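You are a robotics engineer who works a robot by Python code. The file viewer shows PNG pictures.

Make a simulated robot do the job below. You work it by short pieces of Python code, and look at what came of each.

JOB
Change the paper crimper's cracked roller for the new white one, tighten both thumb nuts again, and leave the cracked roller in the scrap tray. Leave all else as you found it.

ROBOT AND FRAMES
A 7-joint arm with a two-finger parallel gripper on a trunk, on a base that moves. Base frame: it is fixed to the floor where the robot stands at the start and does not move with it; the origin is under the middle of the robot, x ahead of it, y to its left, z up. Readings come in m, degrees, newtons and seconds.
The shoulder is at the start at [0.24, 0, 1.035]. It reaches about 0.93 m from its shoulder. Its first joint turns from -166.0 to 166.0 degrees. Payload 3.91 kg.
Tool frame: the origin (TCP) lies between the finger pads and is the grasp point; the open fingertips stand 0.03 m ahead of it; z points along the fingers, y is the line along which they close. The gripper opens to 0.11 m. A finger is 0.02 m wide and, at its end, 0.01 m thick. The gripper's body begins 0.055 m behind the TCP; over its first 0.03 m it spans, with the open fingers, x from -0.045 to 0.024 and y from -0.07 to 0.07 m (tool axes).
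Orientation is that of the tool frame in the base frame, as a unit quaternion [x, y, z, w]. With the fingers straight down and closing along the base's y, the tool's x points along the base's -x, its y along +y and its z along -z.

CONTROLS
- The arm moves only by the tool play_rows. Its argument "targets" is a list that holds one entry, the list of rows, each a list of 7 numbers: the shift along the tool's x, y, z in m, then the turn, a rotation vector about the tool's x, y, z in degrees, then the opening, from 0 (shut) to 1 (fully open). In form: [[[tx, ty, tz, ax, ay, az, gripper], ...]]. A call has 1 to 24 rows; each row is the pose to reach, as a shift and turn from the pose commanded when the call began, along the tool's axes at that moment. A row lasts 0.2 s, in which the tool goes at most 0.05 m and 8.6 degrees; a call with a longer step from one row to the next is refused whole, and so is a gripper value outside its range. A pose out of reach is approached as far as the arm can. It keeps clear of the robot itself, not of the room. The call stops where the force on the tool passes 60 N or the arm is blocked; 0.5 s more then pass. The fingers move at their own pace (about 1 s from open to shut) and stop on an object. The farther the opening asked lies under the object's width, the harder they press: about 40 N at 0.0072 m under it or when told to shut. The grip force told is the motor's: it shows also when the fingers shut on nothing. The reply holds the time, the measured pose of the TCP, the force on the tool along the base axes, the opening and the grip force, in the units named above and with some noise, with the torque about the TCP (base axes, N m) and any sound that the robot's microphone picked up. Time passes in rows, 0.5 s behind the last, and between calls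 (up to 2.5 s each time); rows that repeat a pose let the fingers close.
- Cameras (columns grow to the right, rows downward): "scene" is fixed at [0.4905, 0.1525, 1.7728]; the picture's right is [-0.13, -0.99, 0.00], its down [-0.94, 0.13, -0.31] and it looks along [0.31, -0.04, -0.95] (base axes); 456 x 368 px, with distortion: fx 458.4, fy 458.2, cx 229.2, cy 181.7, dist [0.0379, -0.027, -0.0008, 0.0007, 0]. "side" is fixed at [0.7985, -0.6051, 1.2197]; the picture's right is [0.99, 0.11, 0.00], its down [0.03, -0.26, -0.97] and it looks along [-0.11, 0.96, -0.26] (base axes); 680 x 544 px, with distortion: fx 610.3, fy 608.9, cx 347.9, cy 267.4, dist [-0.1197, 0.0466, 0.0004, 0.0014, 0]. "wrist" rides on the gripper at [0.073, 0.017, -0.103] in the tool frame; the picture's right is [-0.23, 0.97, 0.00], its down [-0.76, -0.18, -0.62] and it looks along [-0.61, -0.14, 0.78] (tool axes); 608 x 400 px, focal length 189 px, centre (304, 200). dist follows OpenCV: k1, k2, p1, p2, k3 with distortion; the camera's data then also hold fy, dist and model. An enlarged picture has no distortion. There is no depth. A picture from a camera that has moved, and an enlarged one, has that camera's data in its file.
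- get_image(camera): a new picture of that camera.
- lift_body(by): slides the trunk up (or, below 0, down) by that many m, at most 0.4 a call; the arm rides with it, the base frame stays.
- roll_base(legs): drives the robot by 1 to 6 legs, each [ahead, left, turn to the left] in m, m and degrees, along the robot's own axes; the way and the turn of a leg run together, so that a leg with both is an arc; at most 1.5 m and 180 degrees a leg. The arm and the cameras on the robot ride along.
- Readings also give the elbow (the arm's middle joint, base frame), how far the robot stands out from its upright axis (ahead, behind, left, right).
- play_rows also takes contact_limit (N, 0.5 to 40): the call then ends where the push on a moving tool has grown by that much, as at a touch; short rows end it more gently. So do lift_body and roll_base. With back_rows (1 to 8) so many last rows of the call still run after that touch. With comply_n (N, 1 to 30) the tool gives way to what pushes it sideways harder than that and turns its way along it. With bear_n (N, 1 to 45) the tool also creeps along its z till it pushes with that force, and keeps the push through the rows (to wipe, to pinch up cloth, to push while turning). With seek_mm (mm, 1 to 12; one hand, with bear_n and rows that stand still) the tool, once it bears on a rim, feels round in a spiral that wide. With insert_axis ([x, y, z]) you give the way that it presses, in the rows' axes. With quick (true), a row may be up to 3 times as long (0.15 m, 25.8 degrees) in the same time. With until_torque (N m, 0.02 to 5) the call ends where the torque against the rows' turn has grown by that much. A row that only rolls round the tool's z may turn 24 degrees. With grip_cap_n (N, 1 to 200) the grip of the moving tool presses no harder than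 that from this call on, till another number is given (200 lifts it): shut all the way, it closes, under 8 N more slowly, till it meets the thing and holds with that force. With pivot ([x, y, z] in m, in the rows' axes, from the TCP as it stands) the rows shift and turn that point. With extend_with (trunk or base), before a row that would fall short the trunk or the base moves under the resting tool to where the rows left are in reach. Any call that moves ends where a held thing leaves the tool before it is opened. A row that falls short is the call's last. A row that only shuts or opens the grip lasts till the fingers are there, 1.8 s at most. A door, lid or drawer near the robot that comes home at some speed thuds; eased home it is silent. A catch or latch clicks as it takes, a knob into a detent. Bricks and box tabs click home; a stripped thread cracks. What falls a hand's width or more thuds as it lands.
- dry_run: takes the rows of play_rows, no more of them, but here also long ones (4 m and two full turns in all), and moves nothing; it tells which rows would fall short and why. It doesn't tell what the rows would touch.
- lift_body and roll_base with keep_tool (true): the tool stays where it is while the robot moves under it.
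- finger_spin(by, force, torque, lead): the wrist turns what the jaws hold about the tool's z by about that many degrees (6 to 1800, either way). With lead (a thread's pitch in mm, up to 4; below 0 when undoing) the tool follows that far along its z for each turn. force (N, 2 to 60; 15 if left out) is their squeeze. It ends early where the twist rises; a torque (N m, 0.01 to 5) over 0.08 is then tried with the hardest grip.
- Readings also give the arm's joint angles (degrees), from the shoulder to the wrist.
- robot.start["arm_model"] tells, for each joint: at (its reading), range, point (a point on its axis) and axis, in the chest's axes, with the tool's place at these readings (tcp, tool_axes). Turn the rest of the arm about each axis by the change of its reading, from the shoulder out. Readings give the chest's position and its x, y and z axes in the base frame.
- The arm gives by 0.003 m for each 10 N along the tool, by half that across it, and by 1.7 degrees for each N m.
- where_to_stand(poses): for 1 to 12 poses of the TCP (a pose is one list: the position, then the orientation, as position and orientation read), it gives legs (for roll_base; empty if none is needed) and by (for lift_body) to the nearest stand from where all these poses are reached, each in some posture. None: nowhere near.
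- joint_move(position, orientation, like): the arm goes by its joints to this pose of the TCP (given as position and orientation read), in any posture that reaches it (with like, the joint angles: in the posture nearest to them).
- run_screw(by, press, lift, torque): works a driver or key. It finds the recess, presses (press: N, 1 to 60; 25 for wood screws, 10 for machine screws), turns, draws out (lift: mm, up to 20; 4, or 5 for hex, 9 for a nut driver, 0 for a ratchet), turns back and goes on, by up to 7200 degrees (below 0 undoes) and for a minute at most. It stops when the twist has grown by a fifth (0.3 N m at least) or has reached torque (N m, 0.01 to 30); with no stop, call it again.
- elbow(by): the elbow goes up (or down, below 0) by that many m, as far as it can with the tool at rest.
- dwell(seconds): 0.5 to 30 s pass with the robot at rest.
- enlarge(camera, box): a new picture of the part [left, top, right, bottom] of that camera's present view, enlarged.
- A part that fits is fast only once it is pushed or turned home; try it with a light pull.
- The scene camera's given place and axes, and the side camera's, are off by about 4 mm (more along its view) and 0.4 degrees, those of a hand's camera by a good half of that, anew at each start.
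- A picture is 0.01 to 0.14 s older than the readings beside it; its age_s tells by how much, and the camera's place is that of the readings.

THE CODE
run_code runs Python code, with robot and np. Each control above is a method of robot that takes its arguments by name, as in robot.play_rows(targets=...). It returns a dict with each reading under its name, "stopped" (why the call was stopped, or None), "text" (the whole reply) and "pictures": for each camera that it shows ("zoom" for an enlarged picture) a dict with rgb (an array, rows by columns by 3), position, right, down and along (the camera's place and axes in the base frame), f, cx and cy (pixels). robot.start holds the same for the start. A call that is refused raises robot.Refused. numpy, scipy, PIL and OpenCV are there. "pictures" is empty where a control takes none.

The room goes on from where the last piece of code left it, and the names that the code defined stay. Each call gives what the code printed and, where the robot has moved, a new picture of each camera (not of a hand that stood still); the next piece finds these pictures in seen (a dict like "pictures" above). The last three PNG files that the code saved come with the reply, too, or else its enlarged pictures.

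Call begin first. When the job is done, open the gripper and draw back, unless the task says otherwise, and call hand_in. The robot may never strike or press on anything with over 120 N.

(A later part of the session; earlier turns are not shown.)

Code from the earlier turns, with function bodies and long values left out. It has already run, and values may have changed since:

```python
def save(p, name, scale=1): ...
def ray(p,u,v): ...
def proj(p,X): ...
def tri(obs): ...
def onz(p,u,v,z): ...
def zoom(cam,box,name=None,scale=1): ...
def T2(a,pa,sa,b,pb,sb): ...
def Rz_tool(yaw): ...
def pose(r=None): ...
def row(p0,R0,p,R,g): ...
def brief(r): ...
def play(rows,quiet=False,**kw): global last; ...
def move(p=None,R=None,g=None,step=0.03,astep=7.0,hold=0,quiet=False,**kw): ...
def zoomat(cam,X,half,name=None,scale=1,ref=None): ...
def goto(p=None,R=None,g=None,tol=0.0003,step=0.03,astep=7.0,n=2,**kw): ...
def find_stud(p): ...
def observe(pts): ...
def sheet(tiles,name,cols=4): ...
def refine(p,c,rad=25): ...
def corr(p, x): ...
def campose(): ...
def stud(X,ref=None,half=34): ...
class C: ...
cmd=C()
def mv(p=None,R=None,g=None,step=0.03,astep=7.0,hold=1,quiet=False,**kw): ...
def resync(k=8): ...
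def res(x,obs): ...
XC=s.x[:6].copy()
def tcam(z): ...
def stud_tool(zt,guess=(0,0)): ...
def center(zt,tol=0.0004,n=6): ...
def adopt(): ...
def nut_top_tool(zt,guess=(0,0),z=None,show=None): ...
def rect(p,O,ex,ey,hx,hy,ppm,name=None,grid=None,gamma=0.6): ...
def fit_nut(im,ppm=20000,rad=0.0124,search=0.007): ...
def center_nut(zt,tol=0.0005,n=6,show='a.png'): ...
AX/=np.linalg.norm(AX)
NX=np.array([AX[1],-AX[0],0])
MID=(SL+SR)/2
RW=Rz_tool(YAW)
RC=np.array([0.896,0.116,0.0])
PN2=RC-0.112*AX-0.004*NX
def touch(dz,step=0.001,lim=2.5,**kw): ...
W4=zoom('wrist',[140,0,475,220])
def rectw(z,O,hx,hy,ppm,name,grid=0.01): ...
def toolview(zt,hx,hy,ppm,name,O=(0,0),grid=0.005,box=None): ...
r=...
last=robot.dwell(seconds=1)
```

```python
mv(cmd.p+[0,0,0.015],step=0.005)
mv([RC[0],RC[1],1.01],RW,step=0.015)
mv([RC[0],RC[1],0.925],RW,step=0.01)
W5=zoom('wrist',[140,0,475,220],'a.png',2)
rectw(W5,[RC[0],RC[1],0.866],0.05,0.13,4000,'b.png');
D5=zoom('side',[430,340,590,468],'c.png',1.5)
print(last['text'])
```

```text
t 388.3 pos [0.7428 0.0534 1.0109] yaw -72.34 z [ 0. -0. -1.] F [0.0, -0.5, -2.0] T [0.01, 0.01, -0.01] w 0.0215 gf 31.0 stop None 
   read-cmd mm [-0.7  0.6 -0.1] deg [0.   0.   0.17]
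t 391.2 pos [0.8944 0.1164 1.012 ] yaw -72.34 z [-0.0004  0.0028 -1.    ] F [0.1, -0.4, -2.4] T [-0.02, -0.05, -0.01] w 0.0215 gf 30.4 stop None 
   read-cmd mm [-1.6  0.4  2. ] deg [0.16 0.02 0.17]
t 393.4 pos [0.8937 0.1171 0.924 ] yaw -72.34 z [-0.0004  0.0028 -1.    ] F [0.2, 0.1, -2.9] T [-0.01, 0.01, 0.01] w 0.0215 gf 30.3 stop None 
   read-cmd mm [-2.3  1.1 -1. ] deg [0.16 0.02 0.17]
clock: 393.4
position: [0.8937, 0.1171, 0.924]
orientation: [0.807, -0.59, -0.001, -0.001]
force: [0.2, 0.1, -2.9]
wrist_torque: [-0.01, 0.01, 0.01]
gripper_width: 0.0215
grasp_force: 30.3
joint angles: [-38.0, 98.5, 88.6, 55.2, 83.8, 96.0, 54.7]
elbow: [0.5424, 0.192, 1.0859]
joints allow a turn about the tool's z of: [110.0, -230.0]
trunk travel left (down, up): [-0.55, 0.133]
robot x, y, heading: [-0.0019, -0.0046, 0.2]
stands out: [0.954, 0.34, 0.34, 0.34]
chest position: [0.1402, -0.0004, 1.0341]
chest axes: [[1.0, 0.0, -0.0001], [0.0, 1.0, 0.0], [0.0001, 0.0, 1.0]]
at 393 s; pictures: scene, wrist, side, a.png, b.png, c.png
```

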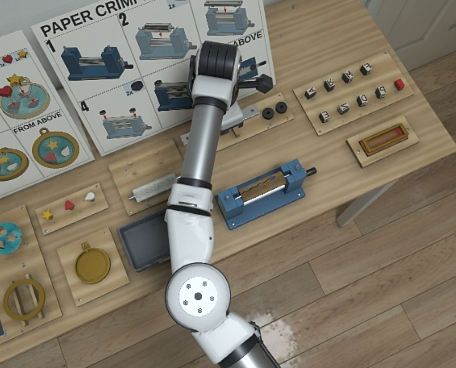

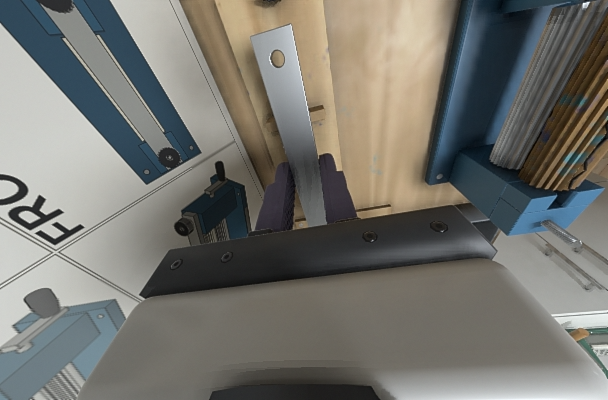

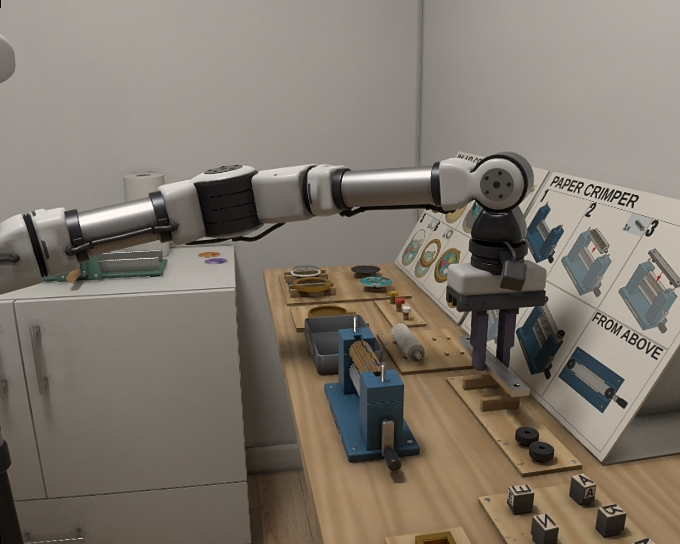

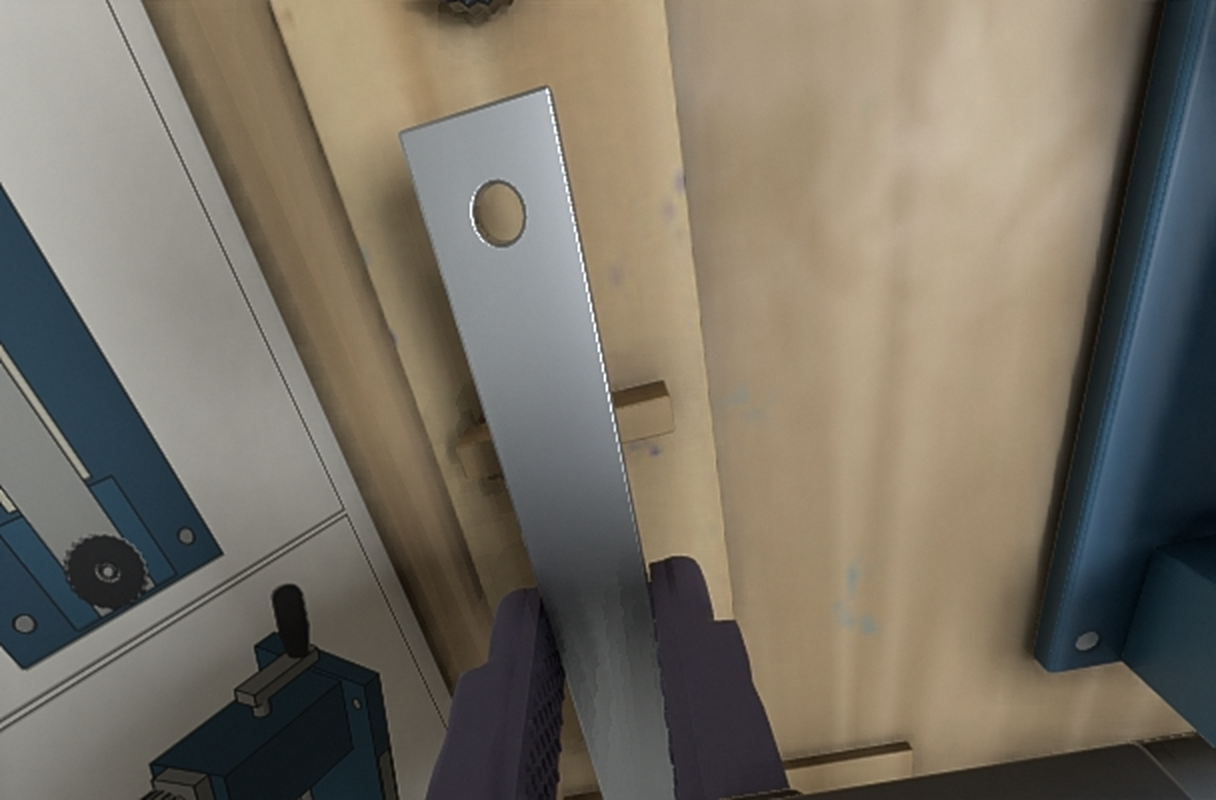

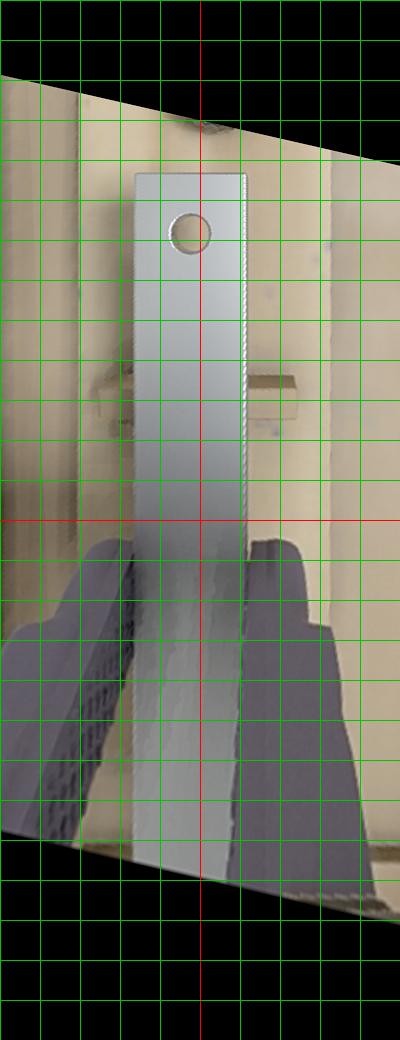

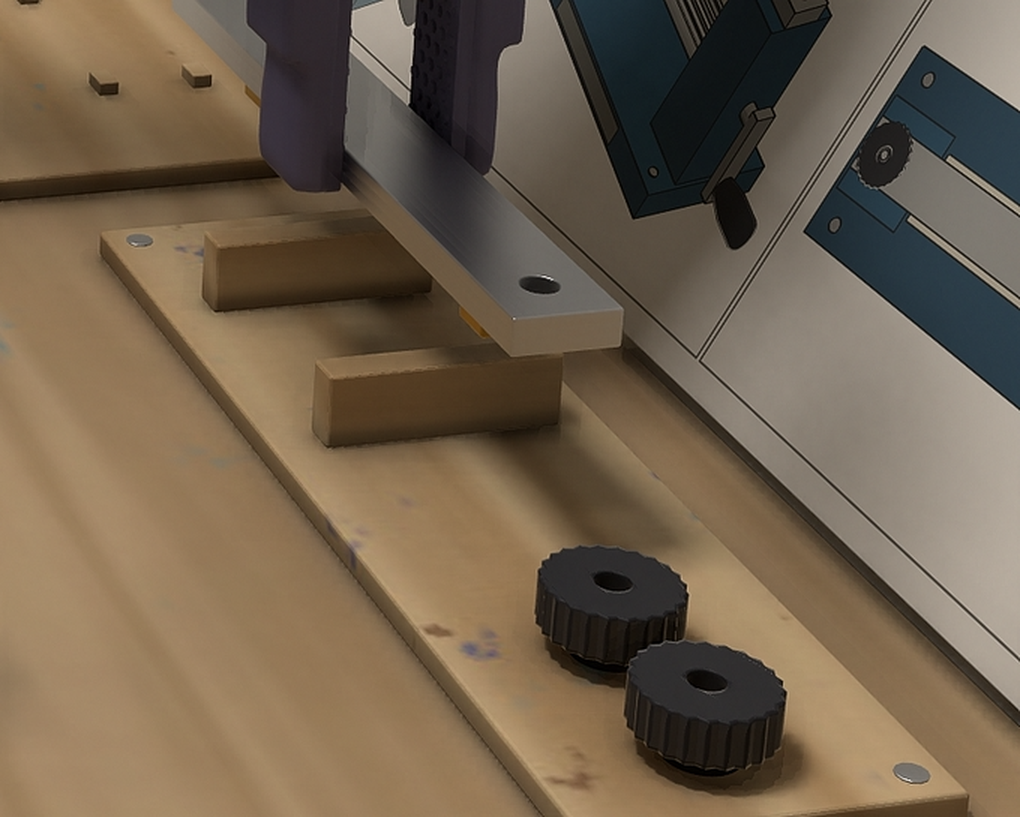

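```python
mv([RC[0],RC[1],0.904],RW,step=0.004,contact_limit=4)
r=touch(-0.016,lim=3)
last=robot.dwell(seconds=1); print(last['mean force'] if 'mean force' in last else last['text'])
PBR=cmd.p.copy(); print(PBR)
zoom('side',[430,340,590,468],'b.png',1.5)
```

```text
t 395.0 pos [0.8952 0.117  0.9041] yaw -72.34 z [-0.0004  0.0028 -1.    ] F [0.0, 0.6, -2.0] T [0.02, 0.01, 0.01] w 0.0215 gf 30.6 stop None 
   read-cmd mm [-0.8  1.   0.1] deg [0.16 0.02 0.17]
t 397.8 pos [0.8958 0.1177 0.8956] yaw -72.34 z [ 0. -0. -1.] F [0.0, 0.5, -1.8] T [-0.05, -0.01, 0.05] w 0.0215 gf 30.5 stop stopped in row 11: the force on the tool changed by as much as was asked; the commanded pose now lies on the row's line, as far along as the tool got 
[0.02, 0.18, -2.13]
[0.896  0.116  0.8956]
at 399 s; pictures: scene, wrist, side, b.png
```

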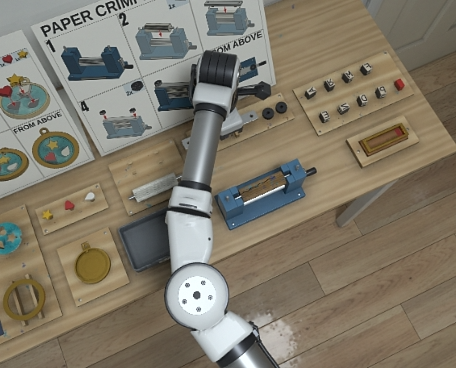

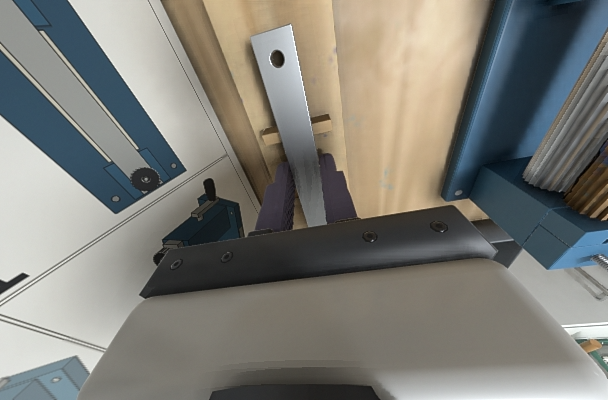

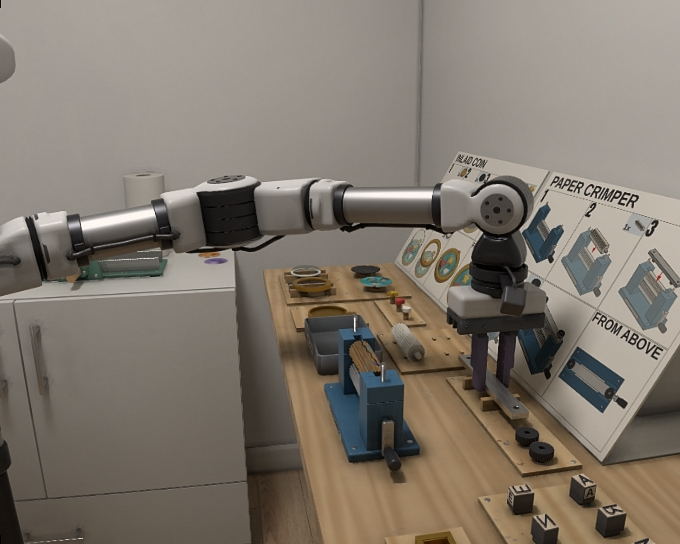

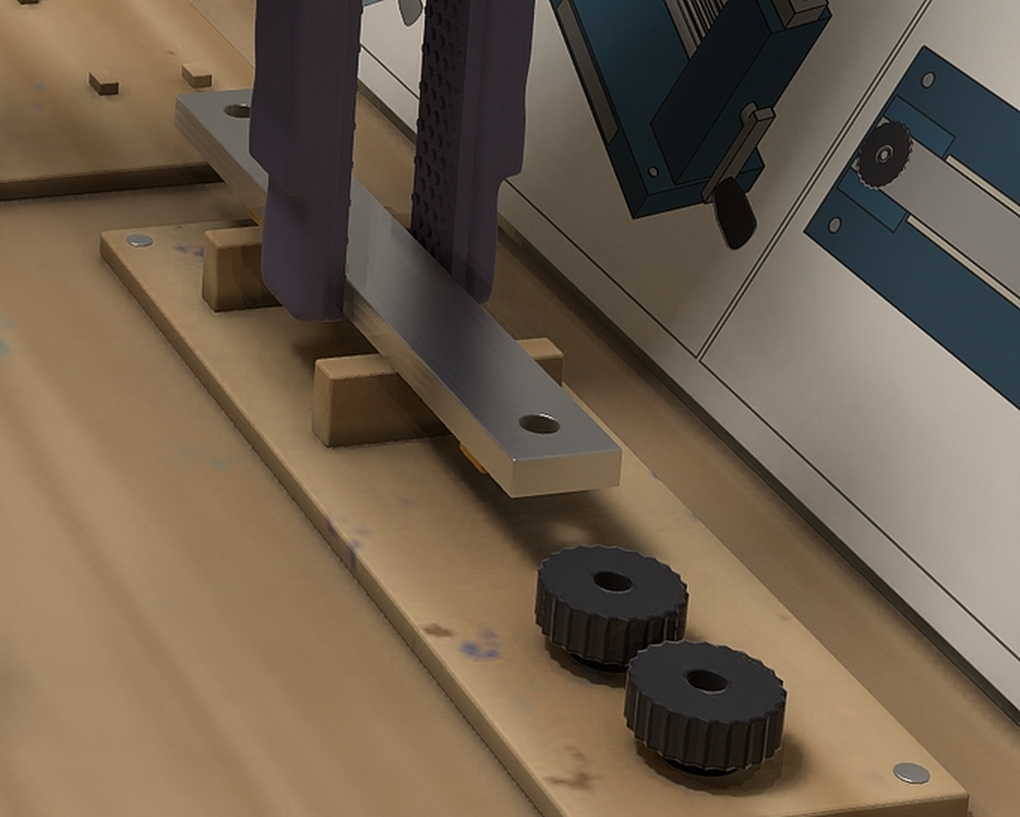

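```python
mv(g=0.33,hold=5)
mv(cmd.p+[0,0,0.03],step=0.01)
mv([RC[0],RC[1],1.02],RW,step=0.015,g=0.42)
mv([MID[0],MID[1],1.02],RW,step=0.02)
mv([MID[0],MID[1],1.0],RW,step=0.01)
resync(4)
W6=zoom('wrist',[215,20,400,220],'a.png',2)
rectw(W6,[MID[0],MID[1],0.933],0.035,0.095,6000,'b.png');
D6=zoom('side',[320,310,440,406],'c.png',1.5)
```

```text
t 400.6 pos [0.894  0.1171 0.8957] yaw -72.34 z [ 0. -0. -1.] F [0.1, -0.5, 0.0] T [-0.03, -0.02, -0.01] w 0.0365 gf 0.0 stop None 
   read-cmd mm [-2.   1.1  0.1] deg [0.   0.   0.17]
t 401.5 pos [0.8955 0.1176 0.9252] yaw -72.34 z [ 0. -0. -1.] F [0.3, 0.1, 0.1] T [0.0, 0.02, 0.03] w 0.0365 gf 0.0 stop None 
   read-cmd mm [-0.5  1.6 -0.4] deg [0.   0.   0.17]
t 403.3 pos [0.8934 0.1157 1.0207] yaw -72.34 z [ 0. -0. -1.] F [-0.3, -0.8, 0.6] T [0.0, 0.01, -0.01] w 0.0464 gf 0.2 stop None 
   read-cmd mm [-2.6 -0.3  0.7] deg [0.   0.   0.17]
t 405.6 pos [0.7437 0.0563 1.0203] yaw -72.34 z [ 0.0024  0.0032 -1.    ] F [0.7, 0.7, -0.9] T [-0.04, -0.02, -0.02] w 0.0464 gf 0.0 stop None 
   read-cmd mm [0.1 2.4 0.3] deg [ 0.18 -0.14  0.17]
t 406.4 pos [0.7417 0.0559 0.9987] yaw -72.34 z [-0.0004  0.0028 -1.    ] F [-0.1, -0.2, 0.7] T [-0.02, -0.01, -0.02] w 0.0464 gf 0.1 stop None 
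   read-cmd mm [-1.9  2.  -1.3] deg [0.16 0.02 0.17]
resync [-1.24  1.45 -0.18] [ 0.09 -0.03  0.17]
at 406 s; pictures: scene, wrist, side, a.png, b.png, c.png
```

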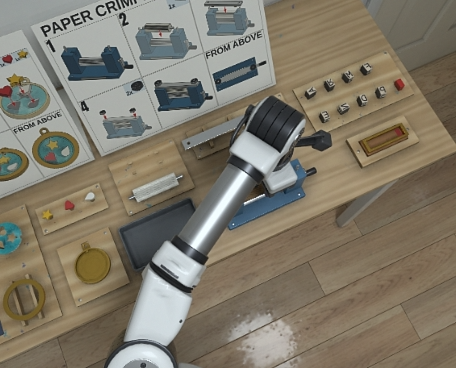

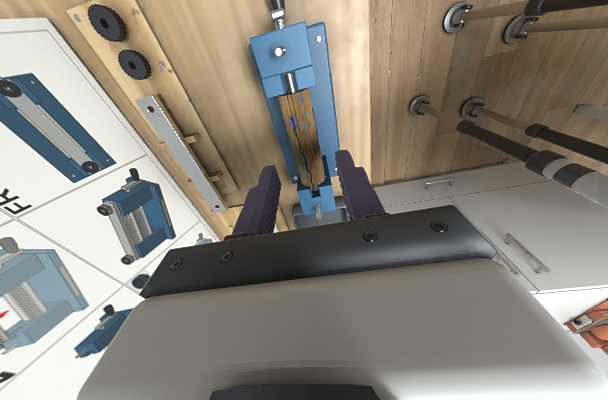

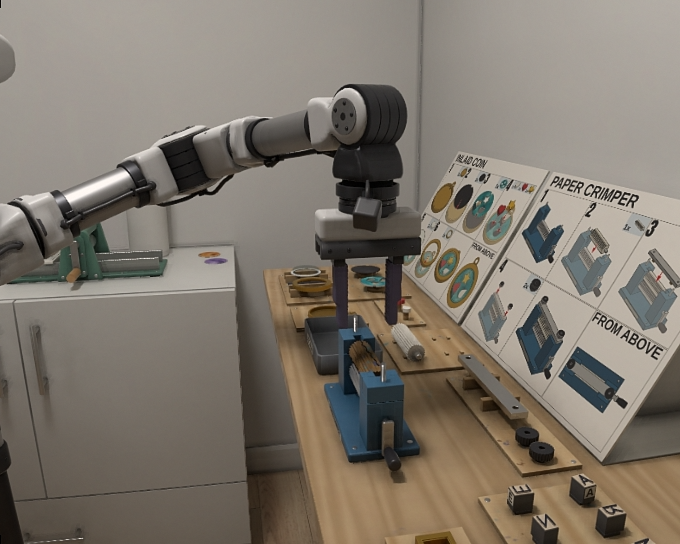

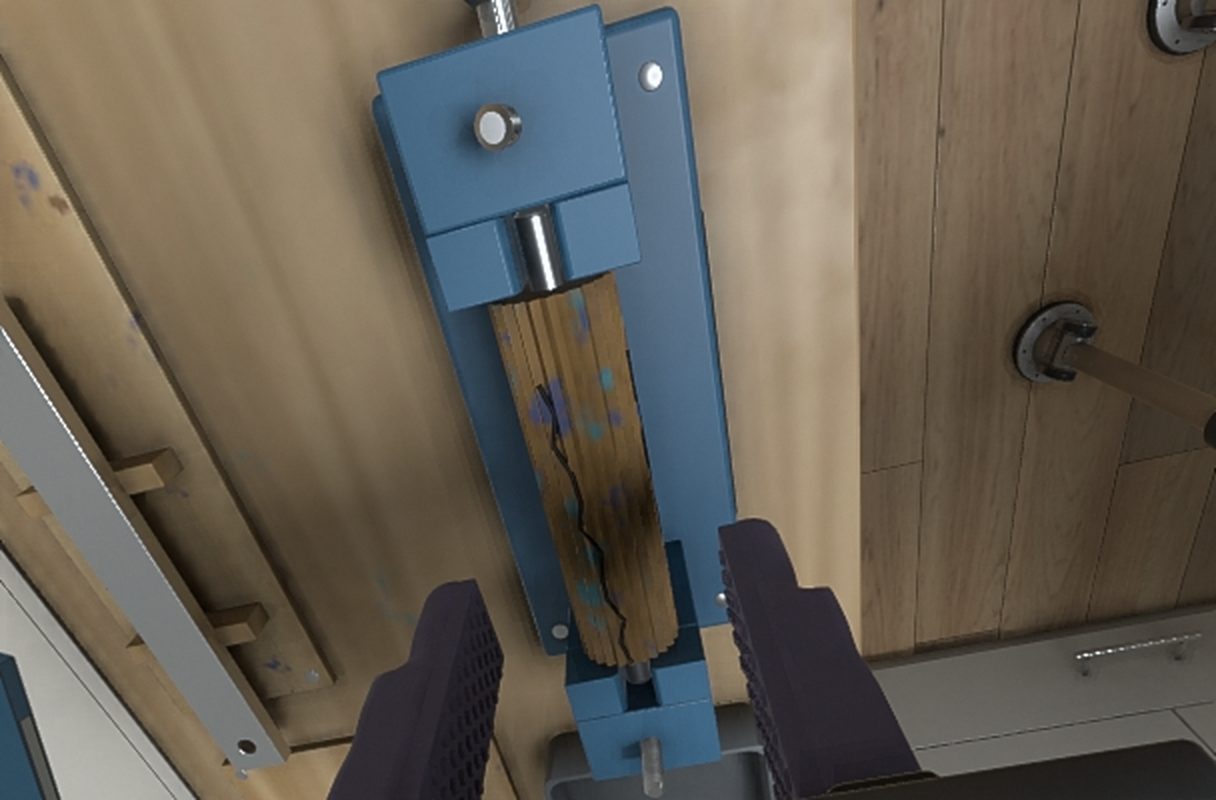

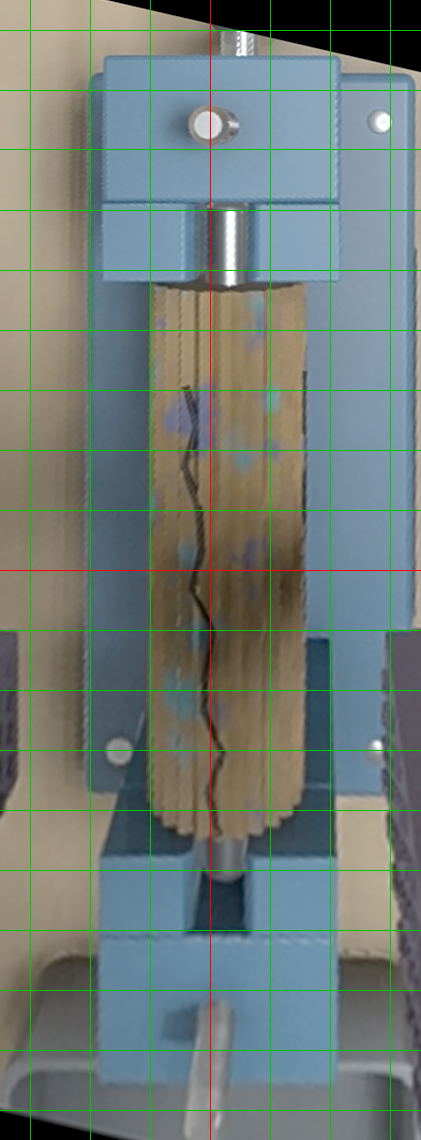

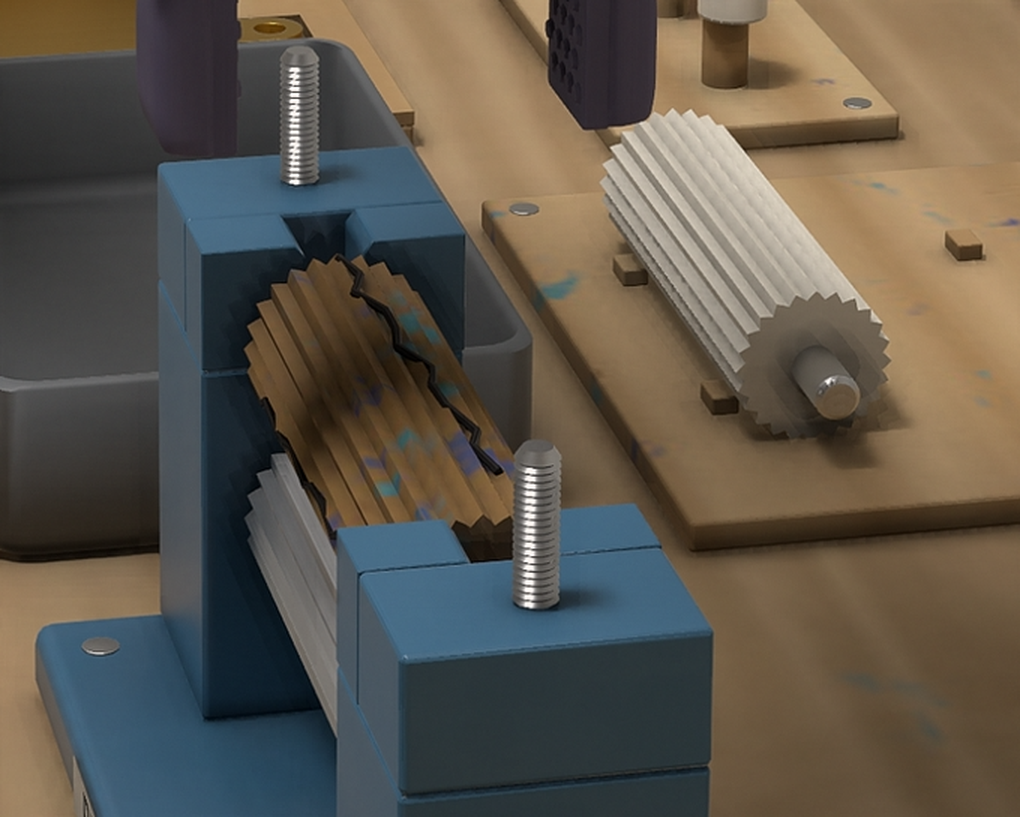

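```python
mv([MID[0],MID[1],0.97],RW,step=0.01)
r=mv([MID[0],MID[1],0.939],RW,step=0.004,hold=2,contact_limit=4)
toolview(0.006,0.03,0.05,9000,'a.png',O=(0.04,0));
toolview(0.022,0.03,0.05,9000,'b.png',O=(0.03,0));
zoom('side',[320,310,440,406],'c.png',1.5);
```

```text
t 407.3 pos [0.7441 0.0516 0.9698] yaw -72.34 z [ 0. -0. -1.] F [0.2, 1.2, -0.4] T [0.01, -0.01, 0.01] w 0.0464 gf 0.0 stop None 
   read-cmd mm [ 0.5 -2.3 -0.2] deg [ 0.   -0.    0.17]
t 409.4 pos [0.7438 0.053  0.9383] yaw -72.34 z [-0.0004  0.0028 -1.    ] F [-0.4, 0.1, -0.3] T [0.01, 0.0, -0.02] w 0.0464 gf 0.0 stop None 
   read-cmd mm [ 0.2 -0.9 -0.7] deg [0.16 0.02 0.17]
at 409 s; pictures: scene, wrist, side, a.png, b.png, c.png
```

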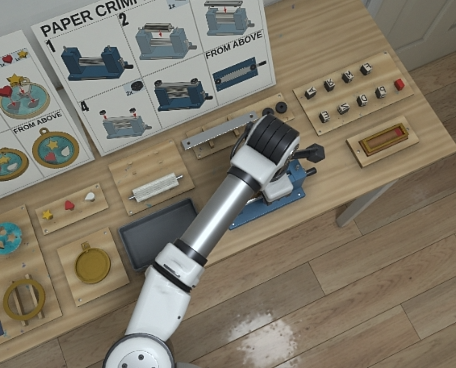

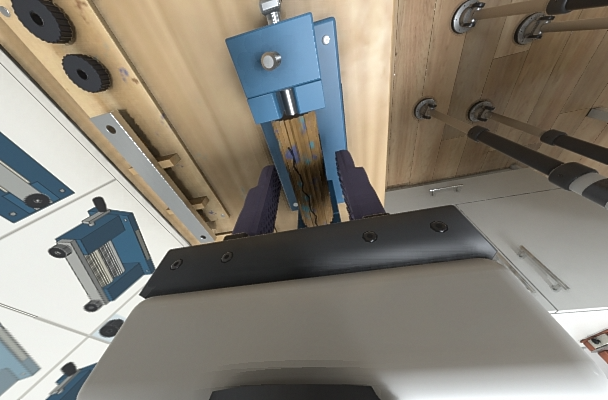

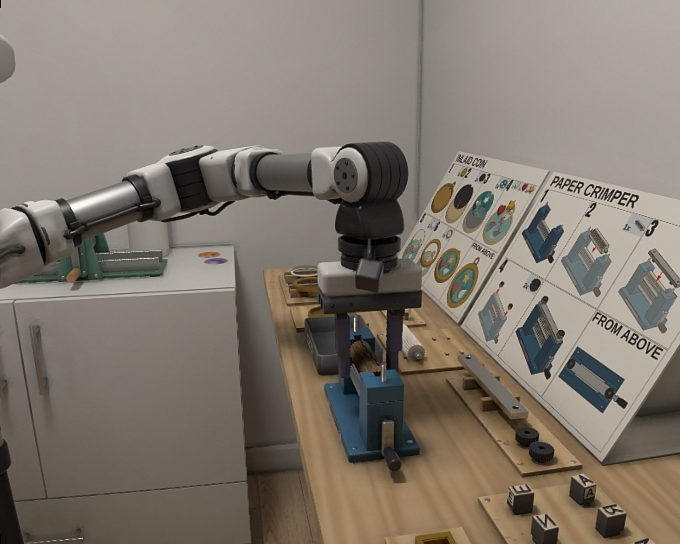

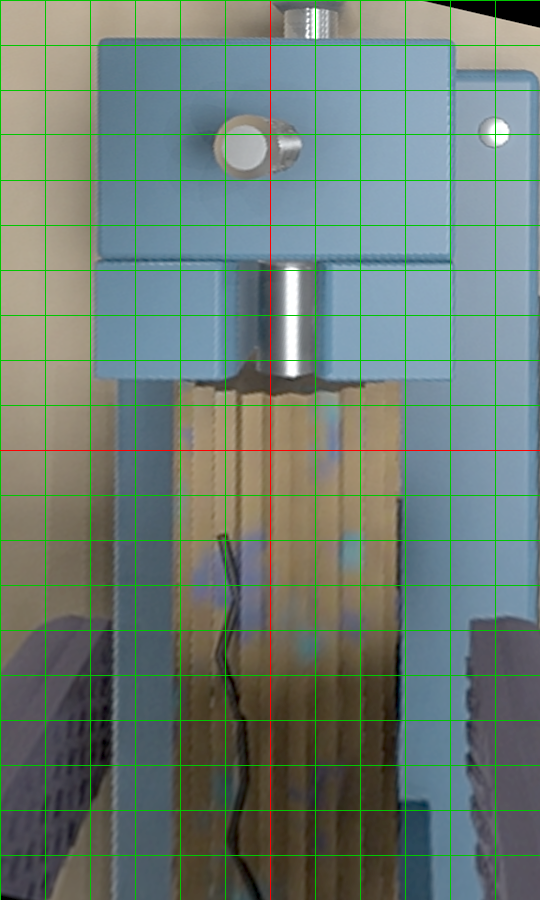

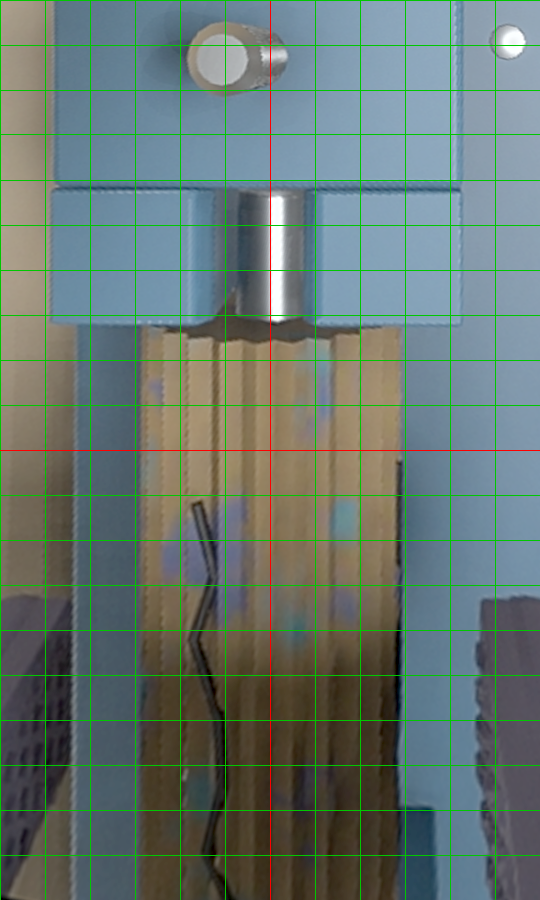

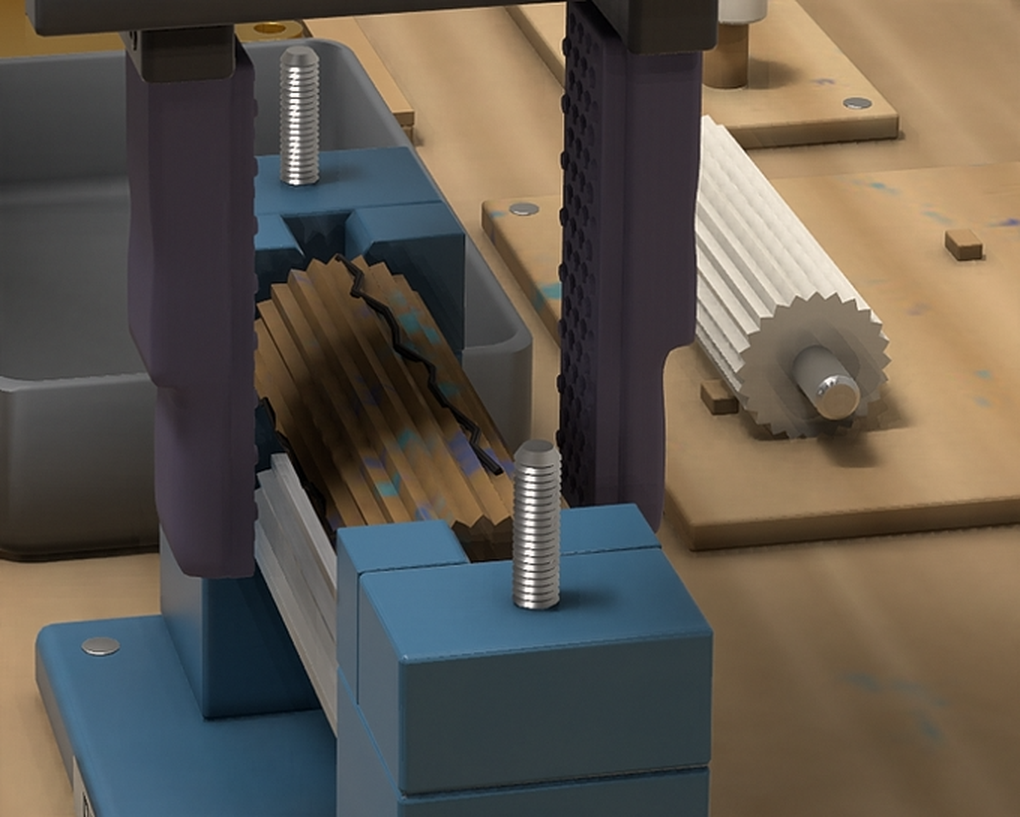

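```python
mv(g=0.0,hold=6,grip_cap_n=25)
last=robot.dwell(seconds=1); brief(last)
RO0,_=toolview(0.006,0.025,0.025,16000,'a.png',O=(0.06,0));
PRO=cmd.p.copy()
r=mv(cmd.p+[0,0,0.02],step=0.002,contact_limit=8)
if not r['stopped']: r=mv(cmd.p+[0,0,0.035],step=0.004,contact_limit=8)
last=robot.dwell(seconds=1); brief(last); print(last['mean force'])
RO1,_=toolview(0.022,0.025,0.025,16000,'b.png',O=(0.05,0));
zoom('side',[310,290,450,402],'c.png',1.5);
```

```text
t 412.0 pos [0.7437 0.0529 0.9384] yaw -72.34 z [-0.0004  0.0028 -1.    ] F [-0.8, 0.5, 0.1] T [-0.06, -0.01, 0.01] w 0.0258 gf 23.0 stop None 
   read-cmd mm [ 0.1 -1.  -0.6] deg [0.16 0.02 0.17]
t 413.0 pos [0.7437 0.0529 0.9384] yaw -72.34 z [-0.0004  0.0028 -1.    ] F [-0.2, -0.5, -0.5] T [0.05, 0.01, -0.01] w 0.0258 gf 22.5 stop None 
t 415.4 pos [0.7446 0.0528 0.9579] yaw -72.34 z [-0.0004  0.0028 -1.    ] F [0.0, 0.1, -0.9] T [-0.01, 0.04, 0.02] w 0.0258 gf 23.1 stop None 
   read-cmd mm [ 1.  -1.1 -1.1] deg [0.16 0.02 0.17]
t 417.6 pos [0.7447 0.0529 0.9936] yaw -72.34 z [ 0. -0. -1.] F [-0.3, -0.9, -1.1] T [-0.02, 0.01, 0.0] w 0.0258 gf 22.6 stop None 
   read-cmd mm [ 1.1 -1.  -0.4] deg [ 0.   -0.    0.17]
t 418.6 pos [0.7446 0.053  0.9936] yaw -72.34 z [-0.0004  0.0028 -1.    ] F [-0.1, 0.2, -0.6] T [0.0, 0.0, 0.01] w 0.0258 gf 23.0 stop None 
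[-0.08, 0.09, -0.89]
at 419 s; pictures: scene, wrist, side, a.png, b.png, c.png
```

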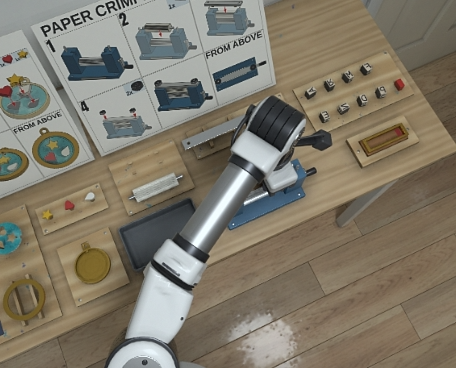

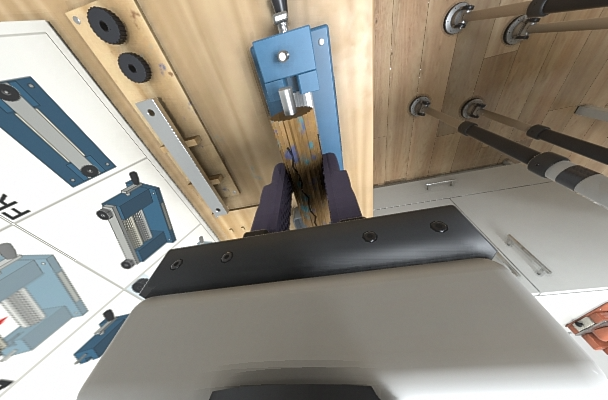

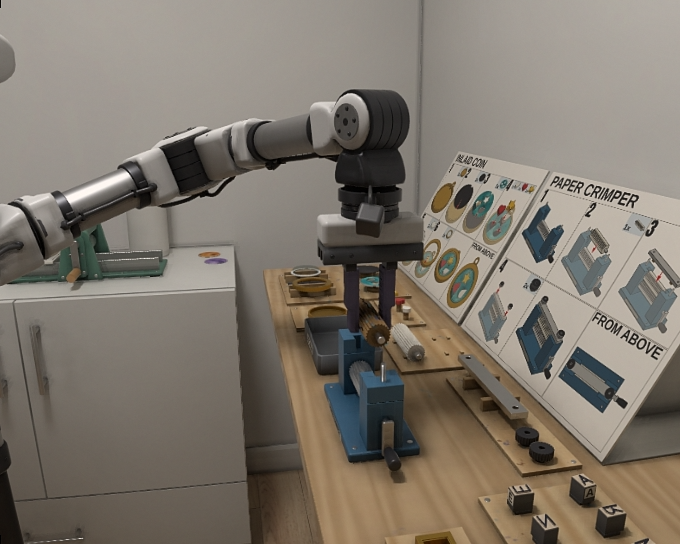

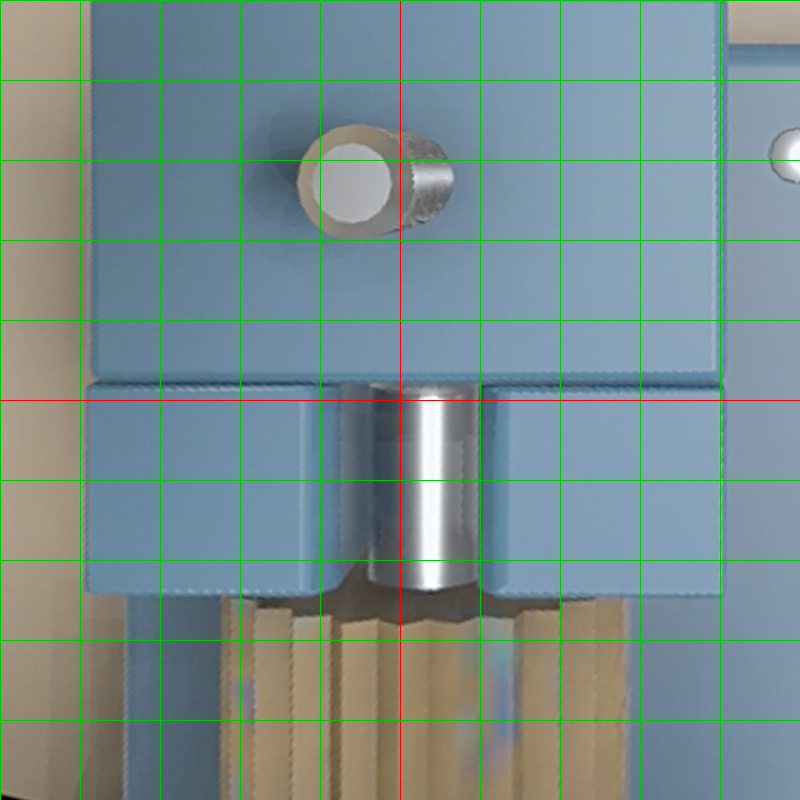

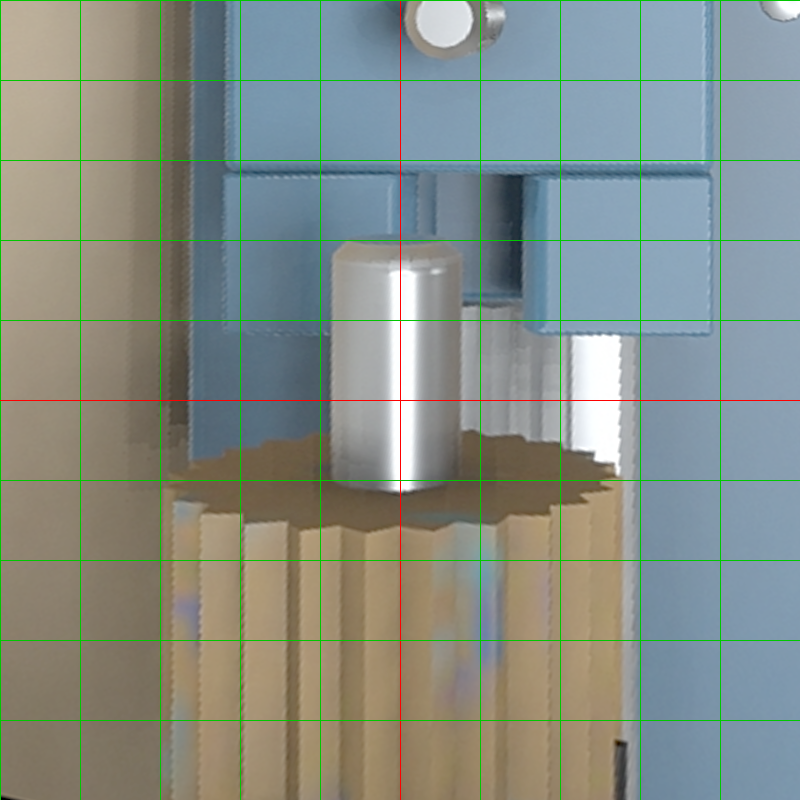

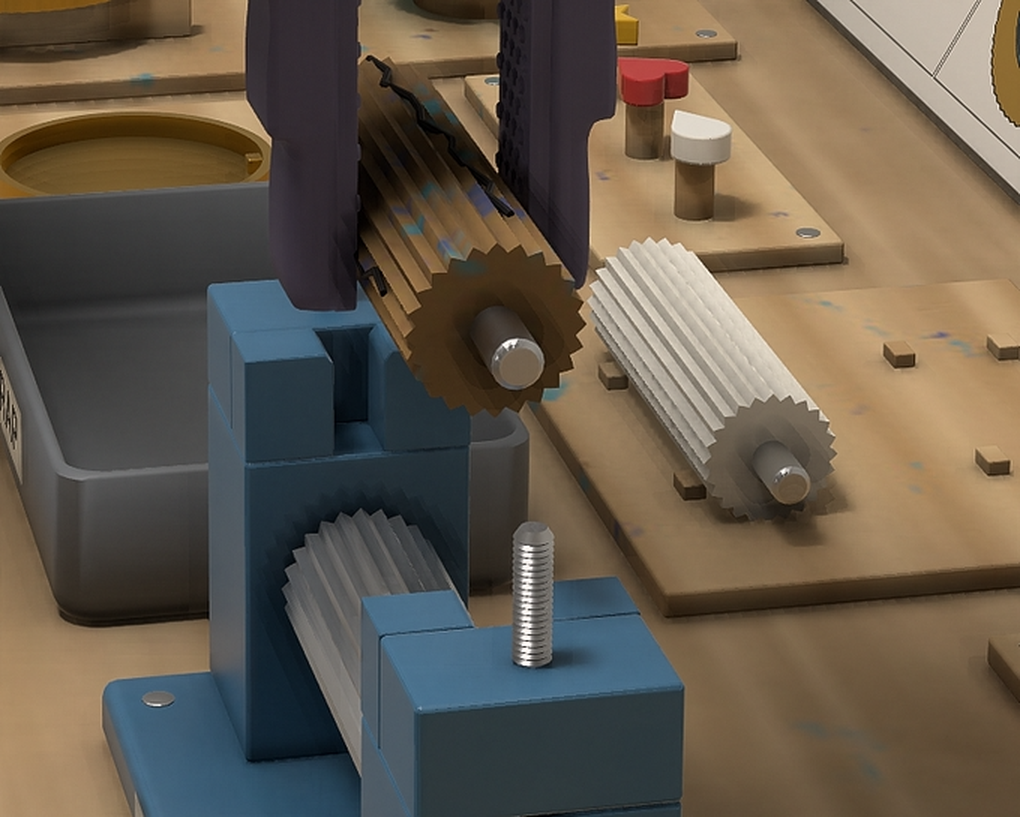

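```python
mv(cmd.p+[0,0,0.025],step=0.008)
TC=np.array([0.6853,0.2558,0])
mv([TC[0],TC[1],1.02],RW,step=0.015)
mv([TC[0],TC[1],0.96],RW,step=0.01)
W7=zoom('wrist',[140,0,475,220],'a.png',2)
rectw(W7,[TC[0],TC[1],0.877],0.06,0.1,5000,'b.png');
zoom('side',[280,270,440,398],'c.png',1.5); print(last['text'])
```

```text
t 419.9 pos [0.7433 0.0532 1.0192] yaw -72.34 z [ 0. -0. -1.] F [0.2, 0.6, -1.0] T [0.02, -0.04, 0.01] w 0.0258 gf 22.7 stop None 
   read-cmd mm [-0.3 -0.7  0.2] deg [ 0.   -0.    0.17]
t 423.4 pos [0.6849 0.2562 1.019 ] yaw -72.34 z [ 0. -0. -1.] F [0.2, 0.4, -1.4] T [-0.01, 0.02, 0.0] w 0.0258 gf 22.7 stop None 
   read-cmd mm [-0.4  0.4 -1. ] deg [ 0.   -0.    0.17]
t 425.0 pos [0.6858 0.2554 0.959 ] yaw -72.34 z [-0.0004  0.0028 -1.    ] F [0.5, 0.5, -2.4] T [0.03, -0.01, 0.0] w 0.0258 gf 22.8 stop None 
   read-cmd mm [ 0.5 -0.4 -1. ] deg [0.16 0.02 0.17]
clock: 425.0
position: [0.6858, 0.2554, 0.959]
orientation: [0.807, -0.59, -0.001, -0.001]
force: [0.5, 0.5, -2.4]
wrist_torque: [0.03, -0.01, 0.0]
gripper_width: 0.0258
grasp_force: 22.8
joint angles: [-79.4, 101.0, 80.9, 97.1, 77.9, 97.6, 53.0]
elbow: [0.338, 0.3402, 1.1088]
joints allow a turn about the tool's z of: [120.0, -160.0]
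trunk travel left (down, up): [-0.55, 0.133]
robot x, y, heading: [-0.0019, -0.0046, 0.2]
stands out: [0.747, 0.34, 0.406, 0.34]
chest position: [0.1398, -0.0003, 1.0364]
chest axes: [[1.0, 0.0, -0.0001], [0.0, 1.0, -0.0001], [0.0001, 0.0001, 1.0]]
at 425 s; pictures: scene, wrist, side, a.png, b.png, c.png
```

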